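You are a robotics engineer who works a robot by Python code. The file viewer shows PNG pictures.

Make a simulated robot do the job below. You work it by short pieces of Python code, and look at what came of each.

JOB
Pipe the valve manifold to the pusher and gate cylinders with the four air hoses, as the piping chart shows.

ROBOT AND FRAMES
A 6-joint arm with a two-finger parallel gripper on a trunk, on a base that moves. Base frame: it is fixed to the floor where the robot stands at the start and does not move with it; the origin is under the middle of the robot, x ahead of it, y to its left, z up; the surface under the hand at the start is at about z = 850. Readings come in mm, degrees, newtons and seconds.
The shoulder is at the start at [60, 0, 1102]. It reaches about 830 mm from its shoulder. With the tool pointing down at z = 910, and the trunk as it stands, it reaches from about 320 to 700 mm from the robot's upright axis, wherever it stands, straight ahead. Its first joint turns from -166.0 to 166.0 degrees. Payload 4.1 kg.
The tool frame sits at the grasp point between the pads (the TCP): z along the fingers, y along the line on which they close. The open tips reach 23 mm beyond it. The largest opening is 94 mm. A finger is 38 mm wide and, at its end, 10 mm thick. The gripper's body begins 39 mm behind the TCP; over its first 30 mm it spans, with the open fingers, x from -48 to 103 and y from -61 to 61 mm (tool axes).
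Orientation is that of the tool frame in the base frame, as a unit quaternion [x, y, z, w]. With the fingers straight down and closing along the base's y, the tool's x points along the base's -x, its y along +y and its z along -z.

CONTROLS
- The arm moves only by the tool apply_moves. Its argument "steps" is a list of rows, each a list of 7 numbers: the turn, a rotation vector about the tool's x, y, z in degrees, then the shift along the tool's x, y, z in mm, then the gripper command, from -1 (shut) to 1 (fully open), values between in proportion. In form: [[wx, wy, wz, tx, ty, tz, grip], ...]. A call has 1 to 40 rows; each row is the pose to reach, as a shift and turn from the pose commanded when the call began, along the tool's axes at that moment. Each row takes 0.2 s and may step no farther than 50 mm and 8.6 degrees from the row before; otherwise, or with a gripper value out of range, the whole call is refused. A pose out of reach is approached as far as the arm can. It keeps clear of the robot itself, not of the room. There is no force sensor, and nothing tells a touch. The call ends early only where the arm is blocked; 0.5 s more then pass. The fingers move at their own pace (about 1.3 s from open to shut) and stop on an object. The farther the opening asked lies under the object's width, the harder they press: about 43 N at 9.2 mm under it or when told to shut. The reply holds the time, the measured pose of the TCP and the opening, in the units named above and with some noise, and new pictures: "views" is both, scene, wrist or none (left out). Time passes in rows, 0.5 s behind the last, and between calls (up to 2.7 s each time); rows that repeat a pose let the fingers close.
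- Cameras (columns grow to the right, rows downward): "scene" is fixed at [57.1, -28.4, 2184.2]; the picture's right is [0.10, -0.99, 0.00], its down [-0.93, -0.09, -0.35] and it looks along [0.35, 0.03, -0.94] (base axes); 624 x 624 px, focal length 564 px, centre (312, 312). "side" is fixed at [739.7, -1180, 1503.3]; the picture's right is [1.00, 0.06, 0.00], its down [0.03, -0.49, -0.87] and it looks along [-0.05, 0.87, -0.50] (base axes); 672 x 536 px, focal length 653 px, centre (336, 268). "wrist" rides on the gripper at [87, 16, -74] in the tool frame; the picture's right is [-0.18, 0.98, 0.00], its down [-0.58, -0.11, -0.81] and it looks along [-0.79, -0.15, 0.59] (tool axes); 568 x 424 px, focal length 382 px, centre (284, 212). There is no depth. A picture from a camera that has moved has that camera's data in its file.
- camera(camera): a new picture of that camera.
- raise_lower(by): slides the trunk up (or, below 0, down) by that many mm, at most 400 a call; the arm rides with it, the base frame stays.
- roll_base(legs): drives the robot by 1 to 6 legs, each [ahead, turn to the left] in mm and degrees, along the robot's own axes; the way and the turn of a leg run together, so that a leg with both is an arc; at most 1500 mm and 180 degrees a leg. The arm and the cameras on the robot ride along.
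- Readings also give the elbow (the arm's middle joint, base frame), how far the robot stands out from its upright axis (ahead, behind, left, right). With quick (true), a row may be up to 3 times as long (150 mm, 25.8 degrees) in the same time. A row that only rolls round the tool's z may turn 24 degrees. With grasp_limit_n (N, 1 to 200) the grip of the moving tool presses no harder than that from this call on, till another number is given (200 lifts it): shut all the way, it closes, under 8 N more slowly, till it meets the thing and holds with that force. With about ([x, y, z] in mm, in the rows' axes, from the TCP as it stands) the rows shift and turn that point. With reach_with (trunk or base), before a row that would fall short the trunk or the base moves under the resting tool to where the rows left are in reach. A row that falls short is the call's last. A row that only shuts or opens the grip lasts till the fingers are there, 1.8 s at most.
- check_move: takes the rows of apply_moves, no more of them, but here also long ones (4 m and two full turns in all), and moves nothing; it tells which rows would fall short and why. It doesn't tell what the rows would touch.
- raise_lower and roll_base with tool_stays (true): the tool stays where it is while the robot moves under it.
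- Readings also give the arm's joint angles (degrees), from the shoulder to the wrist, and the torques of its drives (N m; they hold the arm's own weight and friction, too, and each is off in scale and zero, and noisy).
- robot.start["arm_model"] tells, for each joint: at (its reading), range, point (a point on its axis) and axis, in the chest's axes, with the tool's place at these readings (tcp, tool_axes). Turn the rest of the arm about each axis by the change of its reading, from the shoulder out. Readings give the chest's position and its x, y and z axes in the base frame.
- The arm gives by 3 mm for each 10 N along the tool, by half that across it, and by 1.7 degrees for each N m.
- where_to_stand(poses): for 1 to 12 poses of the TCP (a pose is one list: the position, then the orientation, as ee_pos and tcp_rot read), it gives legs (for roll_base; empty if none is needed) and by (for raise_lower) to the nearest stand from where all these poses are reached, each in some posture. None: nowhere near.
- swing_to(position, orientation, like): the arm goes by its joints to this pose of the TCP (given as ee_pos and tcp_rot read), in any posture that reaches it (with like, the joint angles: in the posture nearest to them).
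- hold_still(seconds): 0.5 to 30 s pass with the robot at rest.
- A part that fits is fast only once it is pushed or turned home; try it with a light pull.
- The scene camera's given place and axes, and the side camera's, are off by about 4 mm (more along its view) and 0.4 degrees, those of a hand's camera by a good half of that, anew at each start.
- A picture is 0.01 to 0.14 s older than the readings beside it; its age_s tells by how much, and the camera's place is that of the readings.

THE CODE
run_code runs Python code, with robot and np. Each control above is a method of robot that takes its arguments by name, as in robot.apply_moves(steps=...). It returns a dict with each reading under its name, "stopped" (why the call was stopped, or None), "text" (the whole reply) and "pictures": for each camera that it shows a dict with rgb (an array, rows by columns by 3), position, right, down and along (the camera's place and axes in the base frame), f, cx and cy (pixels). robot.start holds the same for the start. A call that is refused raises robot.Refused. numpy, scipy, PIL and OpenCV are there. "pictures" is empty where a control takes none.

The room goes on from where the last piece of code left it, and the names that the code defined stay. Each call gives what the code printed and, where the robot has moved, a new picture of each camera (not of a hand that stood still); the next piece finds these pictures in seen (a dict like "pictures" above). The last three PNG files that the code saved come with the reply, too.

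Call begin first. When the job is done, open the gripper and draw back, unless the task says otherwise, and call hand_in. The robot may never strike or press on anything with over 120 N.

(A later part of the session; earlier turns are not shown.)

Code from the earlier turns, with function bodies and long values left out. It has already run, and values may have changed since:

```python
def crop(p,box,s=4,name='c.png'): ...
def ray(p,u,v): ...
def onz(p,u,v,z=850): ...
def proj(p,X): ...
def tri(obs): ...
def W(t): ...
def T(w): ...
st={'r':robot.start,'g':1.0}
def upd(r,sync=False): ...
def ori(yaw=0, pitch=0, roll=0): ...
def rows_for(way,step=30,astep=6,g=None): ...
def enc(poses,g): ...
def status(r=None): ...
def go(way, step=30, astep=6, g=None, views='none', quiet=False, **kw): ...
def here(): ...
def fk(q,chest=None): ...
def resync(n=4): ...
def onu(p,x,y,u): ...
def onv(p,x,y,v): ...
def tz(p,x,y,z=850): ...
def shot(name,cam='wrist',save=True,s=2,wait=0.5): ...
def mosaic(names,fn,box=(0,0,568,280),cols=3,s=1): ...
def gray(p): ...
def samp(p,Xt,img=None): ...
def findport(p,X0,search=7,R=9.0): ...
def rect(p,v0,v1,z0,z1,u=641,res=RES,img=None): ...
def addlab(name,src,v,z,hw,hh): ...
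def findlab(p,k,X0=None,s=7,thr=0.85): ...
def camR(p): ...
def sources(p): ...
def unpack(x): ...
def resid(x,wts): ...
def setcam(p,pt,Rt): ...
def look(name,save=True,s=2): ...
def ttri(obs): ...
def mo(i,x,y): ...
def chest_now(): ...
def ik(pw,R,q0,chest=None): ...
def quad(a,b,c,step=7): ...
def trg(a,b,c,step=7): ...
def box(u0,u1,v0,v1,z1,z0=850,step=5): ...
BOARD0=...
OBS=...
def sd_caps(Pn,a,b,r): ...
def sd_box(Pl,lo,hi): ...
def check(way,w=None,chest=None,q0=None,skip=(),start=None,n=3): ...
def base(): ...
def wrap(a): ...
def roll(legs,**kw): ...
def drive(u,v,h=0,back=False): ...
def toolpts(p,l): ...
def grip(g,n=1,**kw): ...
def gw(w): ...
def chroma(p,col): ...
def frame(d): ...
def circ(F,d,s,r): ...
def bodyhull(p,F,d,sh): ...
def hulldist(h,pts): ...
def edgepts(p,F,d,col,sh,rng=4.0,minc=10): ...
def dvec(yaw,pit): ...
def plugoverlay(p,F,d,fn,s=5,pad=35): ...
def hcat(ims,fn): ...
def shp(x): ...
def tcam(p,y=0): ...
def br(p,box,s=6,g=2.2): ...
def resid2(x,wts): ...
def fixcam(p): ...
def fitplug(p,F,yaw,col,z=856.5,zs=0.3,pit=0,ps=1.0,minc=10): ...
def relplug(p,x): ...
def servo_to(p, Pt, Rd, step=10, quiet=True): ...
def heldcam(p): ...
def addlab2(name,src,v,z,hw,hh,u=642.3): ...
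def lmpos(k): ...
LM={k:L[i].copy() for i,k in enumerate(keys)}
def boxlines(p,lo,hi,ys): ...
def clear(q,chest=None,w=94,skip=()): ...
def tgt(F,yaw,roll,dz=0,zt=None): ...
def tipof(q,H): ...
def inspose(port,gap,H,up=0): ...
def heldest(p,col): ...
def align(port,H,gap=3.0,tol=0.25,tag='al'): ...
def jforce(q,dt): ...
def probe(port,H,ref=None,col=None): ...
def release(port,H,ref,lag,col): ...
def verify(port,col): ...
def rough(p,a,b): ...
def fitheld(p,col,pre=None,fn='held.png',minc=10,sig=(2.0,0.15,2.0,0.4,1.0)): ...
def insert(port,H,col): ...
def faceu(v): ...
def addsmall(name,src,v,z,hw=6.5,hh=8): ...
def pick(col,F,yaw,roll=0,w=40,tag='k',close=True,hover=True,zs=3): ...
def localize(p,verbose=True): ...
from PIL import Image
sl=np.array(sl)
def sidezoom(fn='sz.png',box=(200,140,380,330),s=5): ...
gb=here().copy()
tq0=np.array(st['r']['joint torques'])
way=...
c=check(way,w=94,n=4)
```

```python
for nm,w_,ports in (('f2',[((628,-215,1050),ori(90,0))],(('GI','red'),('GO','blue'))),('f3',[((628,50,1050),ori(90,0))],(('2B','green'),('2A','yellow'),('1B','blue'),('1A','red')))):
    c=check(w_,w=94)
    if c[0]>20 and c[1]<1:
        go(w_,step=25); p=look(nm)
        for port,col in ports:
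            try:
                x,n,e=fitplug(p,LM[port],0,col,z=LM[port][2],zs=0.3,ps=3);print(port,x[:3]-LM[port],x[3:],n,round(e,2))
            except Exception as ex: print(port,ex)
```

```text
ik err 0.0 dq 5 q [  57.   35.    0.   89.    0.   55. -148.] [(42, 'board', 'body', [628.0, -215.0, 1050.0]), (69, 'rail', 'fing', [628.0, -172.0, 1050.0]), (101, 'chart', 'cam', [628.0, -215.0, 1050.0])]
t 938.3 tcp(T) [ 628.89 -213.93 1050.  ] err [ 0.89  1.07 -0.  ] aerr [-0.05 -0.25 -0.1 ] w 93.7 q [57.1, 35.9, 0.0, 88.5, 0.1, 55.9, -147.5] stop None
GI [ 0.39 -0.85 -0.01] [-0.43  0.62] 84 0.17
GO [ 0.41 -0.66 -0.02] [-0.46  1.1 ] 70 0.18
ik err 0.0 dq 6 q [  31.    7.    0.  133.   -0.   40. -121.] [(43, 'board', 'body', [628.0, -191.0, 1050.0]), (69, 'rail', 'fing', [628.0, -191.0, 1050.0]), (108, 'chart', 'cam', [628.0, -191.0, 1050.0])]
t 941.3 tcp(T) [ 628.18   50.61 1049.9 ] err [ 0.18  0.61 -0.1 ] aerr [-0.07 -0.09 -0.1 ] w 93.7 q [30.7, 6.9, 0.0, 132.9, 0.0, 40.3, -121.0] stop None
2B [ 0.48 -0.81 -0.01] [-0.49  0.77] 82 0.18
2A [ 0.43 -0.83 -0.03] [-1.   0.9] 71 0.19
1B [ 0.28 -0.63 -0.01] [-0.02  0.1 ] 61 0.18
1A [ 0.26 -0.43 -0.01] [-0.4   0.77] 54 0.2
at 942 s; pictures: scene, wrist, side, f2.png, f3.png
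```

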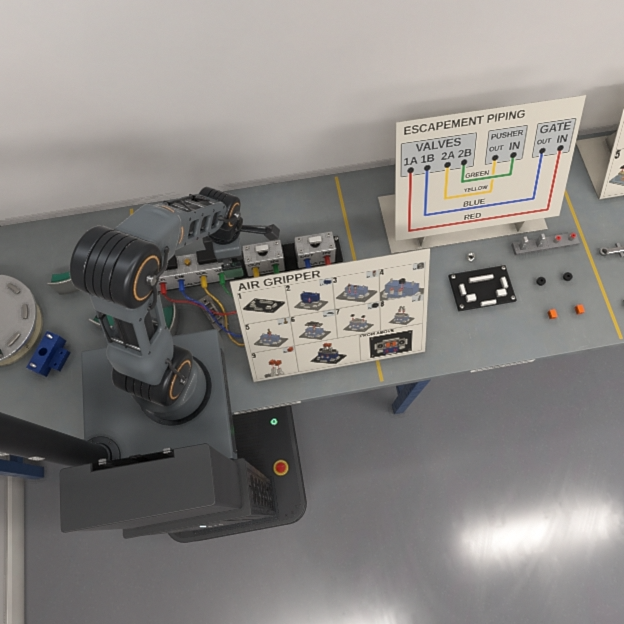

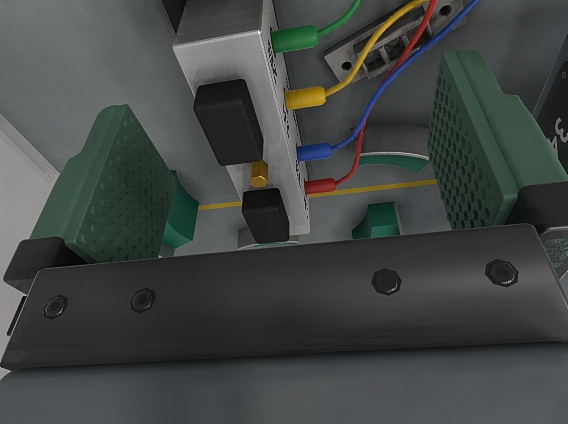

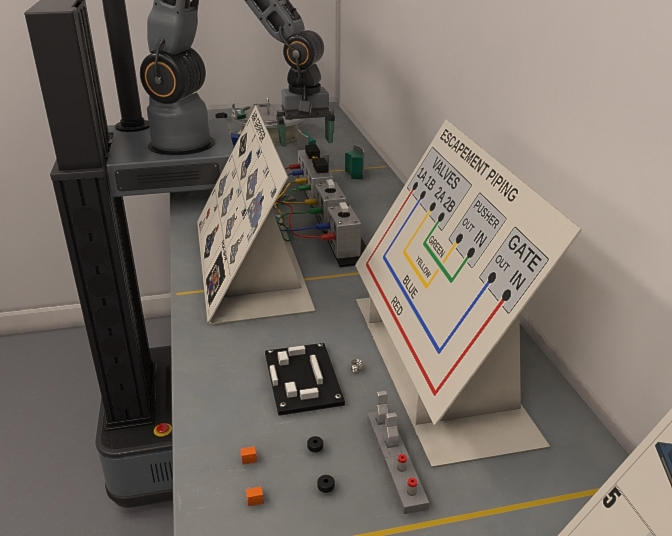

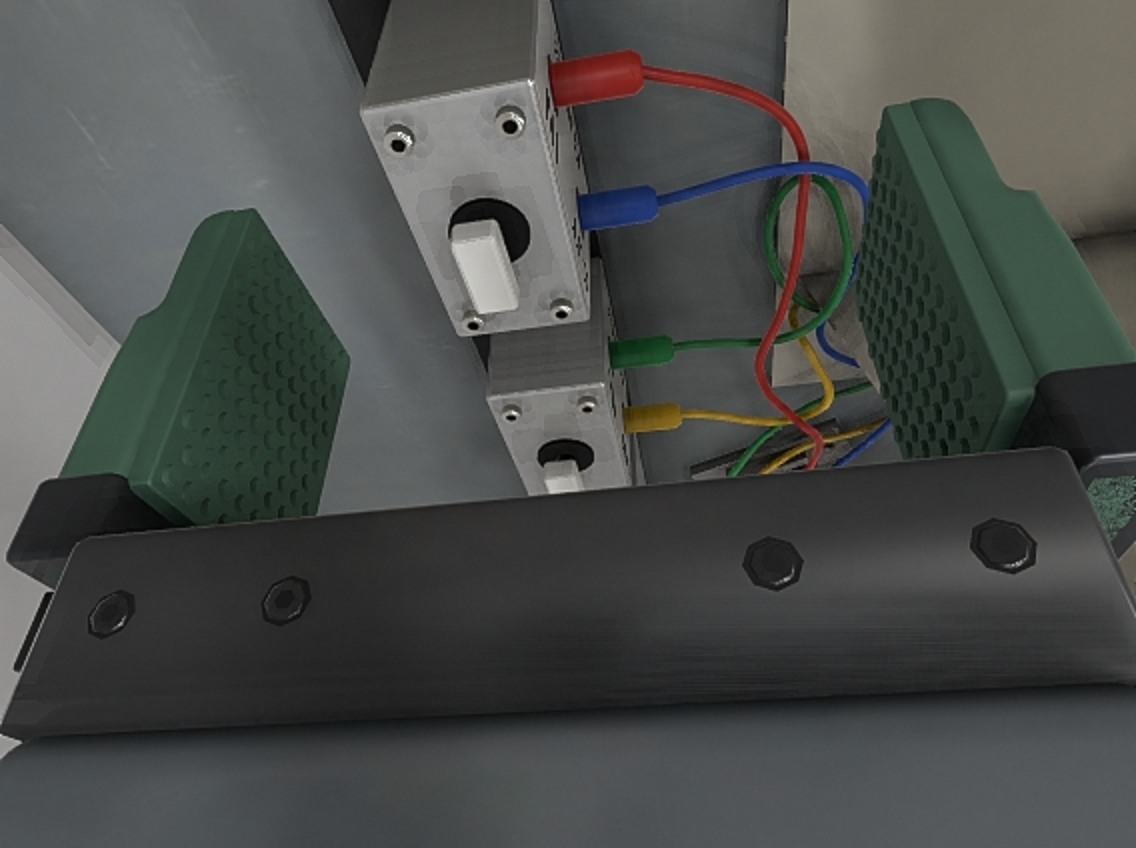

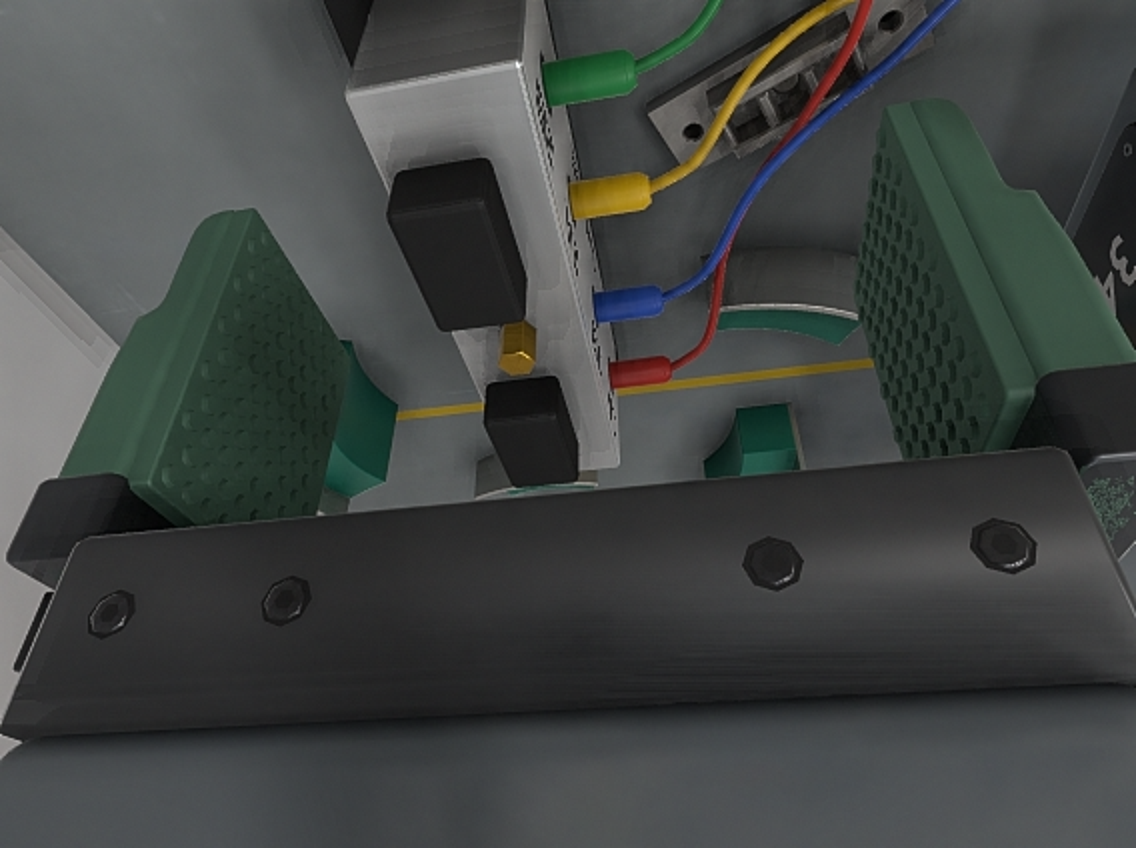

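```python
way=[((650,140,1120),ori(70,0)),((650,214,1230),ori(0,0))]
c=check(way,w=94,n=4)
if c[0]>20 and c[1]<1:
    go(way,step=25,astep=7,g=1)
    r=robot.roll_base(legs=[[-330,0]]); print(r['text'])
    r=robot.hold_still(seconds=3)
    ims=[]
    for cam,box in (('scene',(0,150,624,430)),('side',(120,60,672,536))):
        a=Image.fromarray(robot.start['pictures'][cam]['rgb']).crop(box); b=Image.fromarray(robot.camera(camera=cam)['pictures'][cam]['rgb']).crop(box)
        a=a.resize((a.width*2,a.height*2),Image.BICUBIC);b=b.resize(a.size,Image.BICUBIC)
        if cam=='scene':
            im=Image.new('RGB',(a.width,a.height*2)); im.paste(a,(0,0)); im.paste(b,(0,a.height))
        else:
            im=Image.new('RGB',(a.width*2,a.height)); im.paste(a,(0,0)); im.paste(b,(a.width,0))
        im.save('cmp_%s.png'%cam)
```

```text
ik err 0.0 dq 9 q [ -0. -14.   0. 120.   0.  74.  -0.] [(45, 'board', 'body', [632.0, 68.0, 1064.0]), (96, 'rail', 'fing', [632.0, 68.0, 1064.0]), (173, 'gray', 'fing', [632.0, 68.0, 1064.0]), (197, 'greenF', 'fing', [637.0, 86.0, 1078.0])]
t 945.2 tcp(T) [ 648.09  214.37 1230.1 ] err [-1.91  0.37  0.1 ] aerr [ 0.26 -0.2   0.02] w 93.7 q [-0.5, -13.8, 0.0, 120.0, -0.2, 73.7, 0.4] stop None
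time_s: 947.6
ee_pos: [246.3, 295.3, 1231.5]
tcp_rot: [-0.141, 0.99, -0.001, 0.002]
grip_width: 93.7
joint angles: [-0.4, -13.8, 0.0, 119.9, -0.1, 73.8, 0.1]
joint torques: [0.15, -7.27, 0.46, -5.28, -0.05, 0.07, 0.07]
elbow: [-74.2, 202.5, 1467.4]
trunk travel left (down, up): [-585.0, 5.0]
robot x, y, heading: [-95.1, 197.4, 15.8]
stands out: [403.0, 263.0, 276.0, 268.0]
chest position: [-94.4, 196.8, 1153.9]
chest axes: [[0.9618, 0.2737, 0.0003], [-0.2737, 0.9618, -0.0001], [-0.0003, 0.0, 1.0]]
at 951 s; pictures: scene, wrist, side, cmp_scene.png
```

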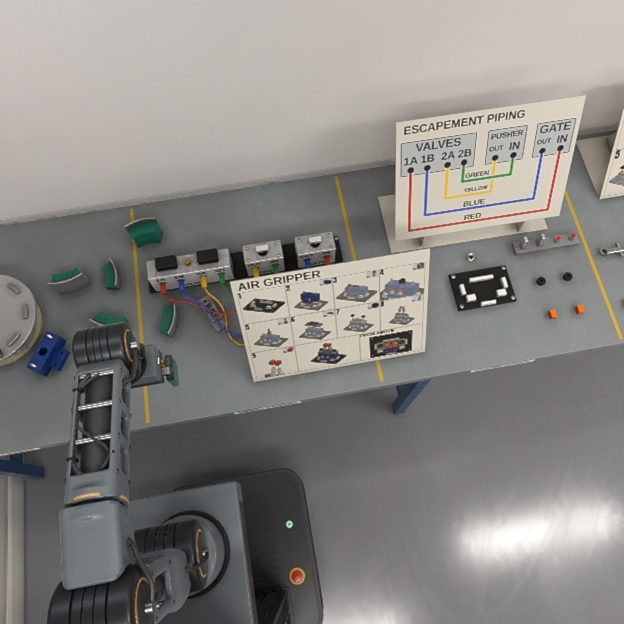

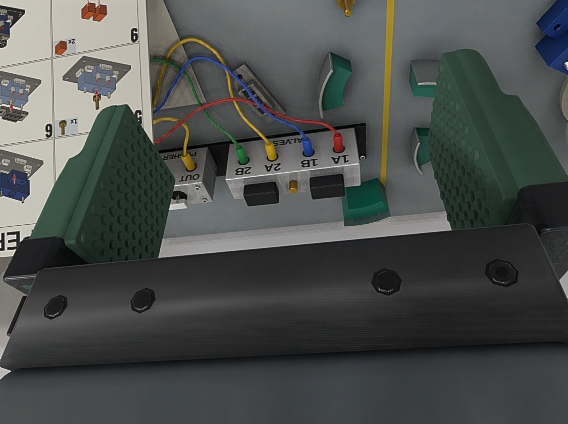

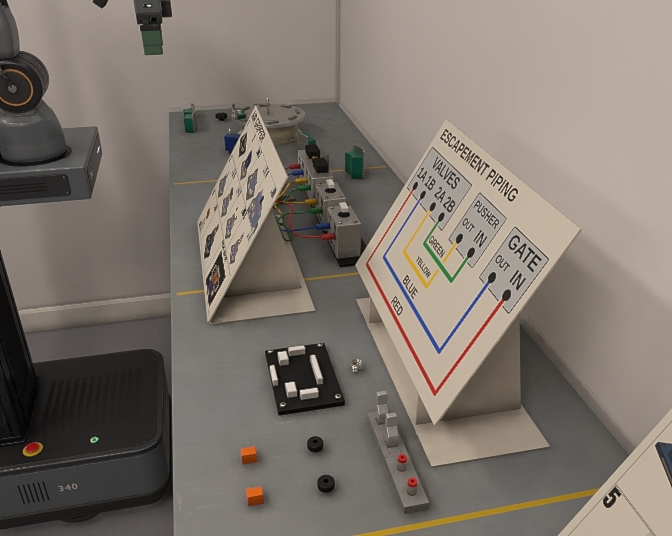

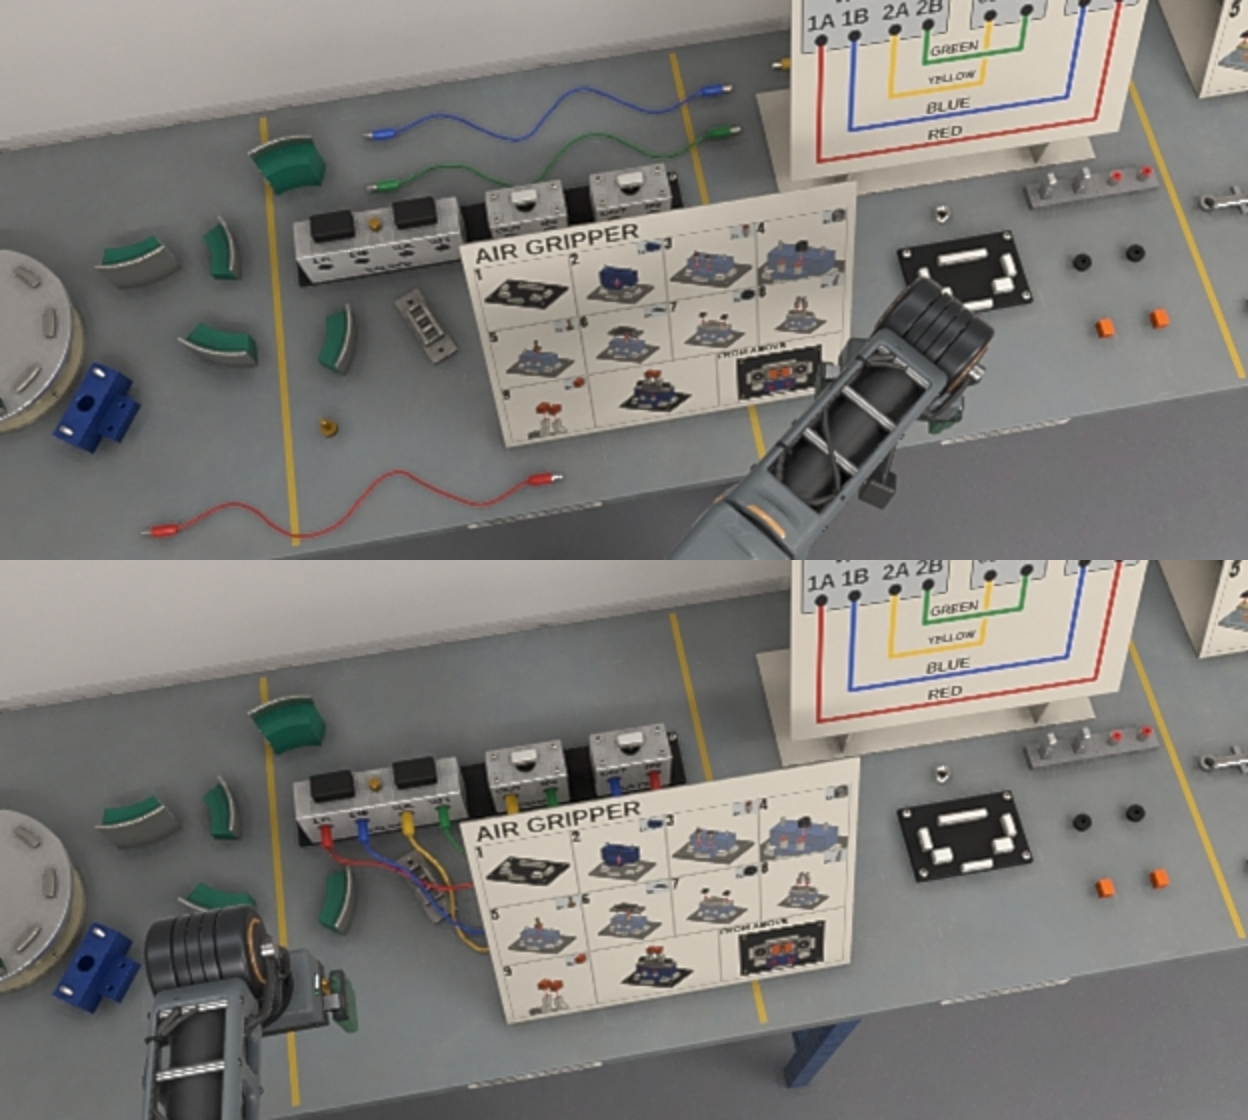

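Request:
hand_in()

```text
Handed in.
```

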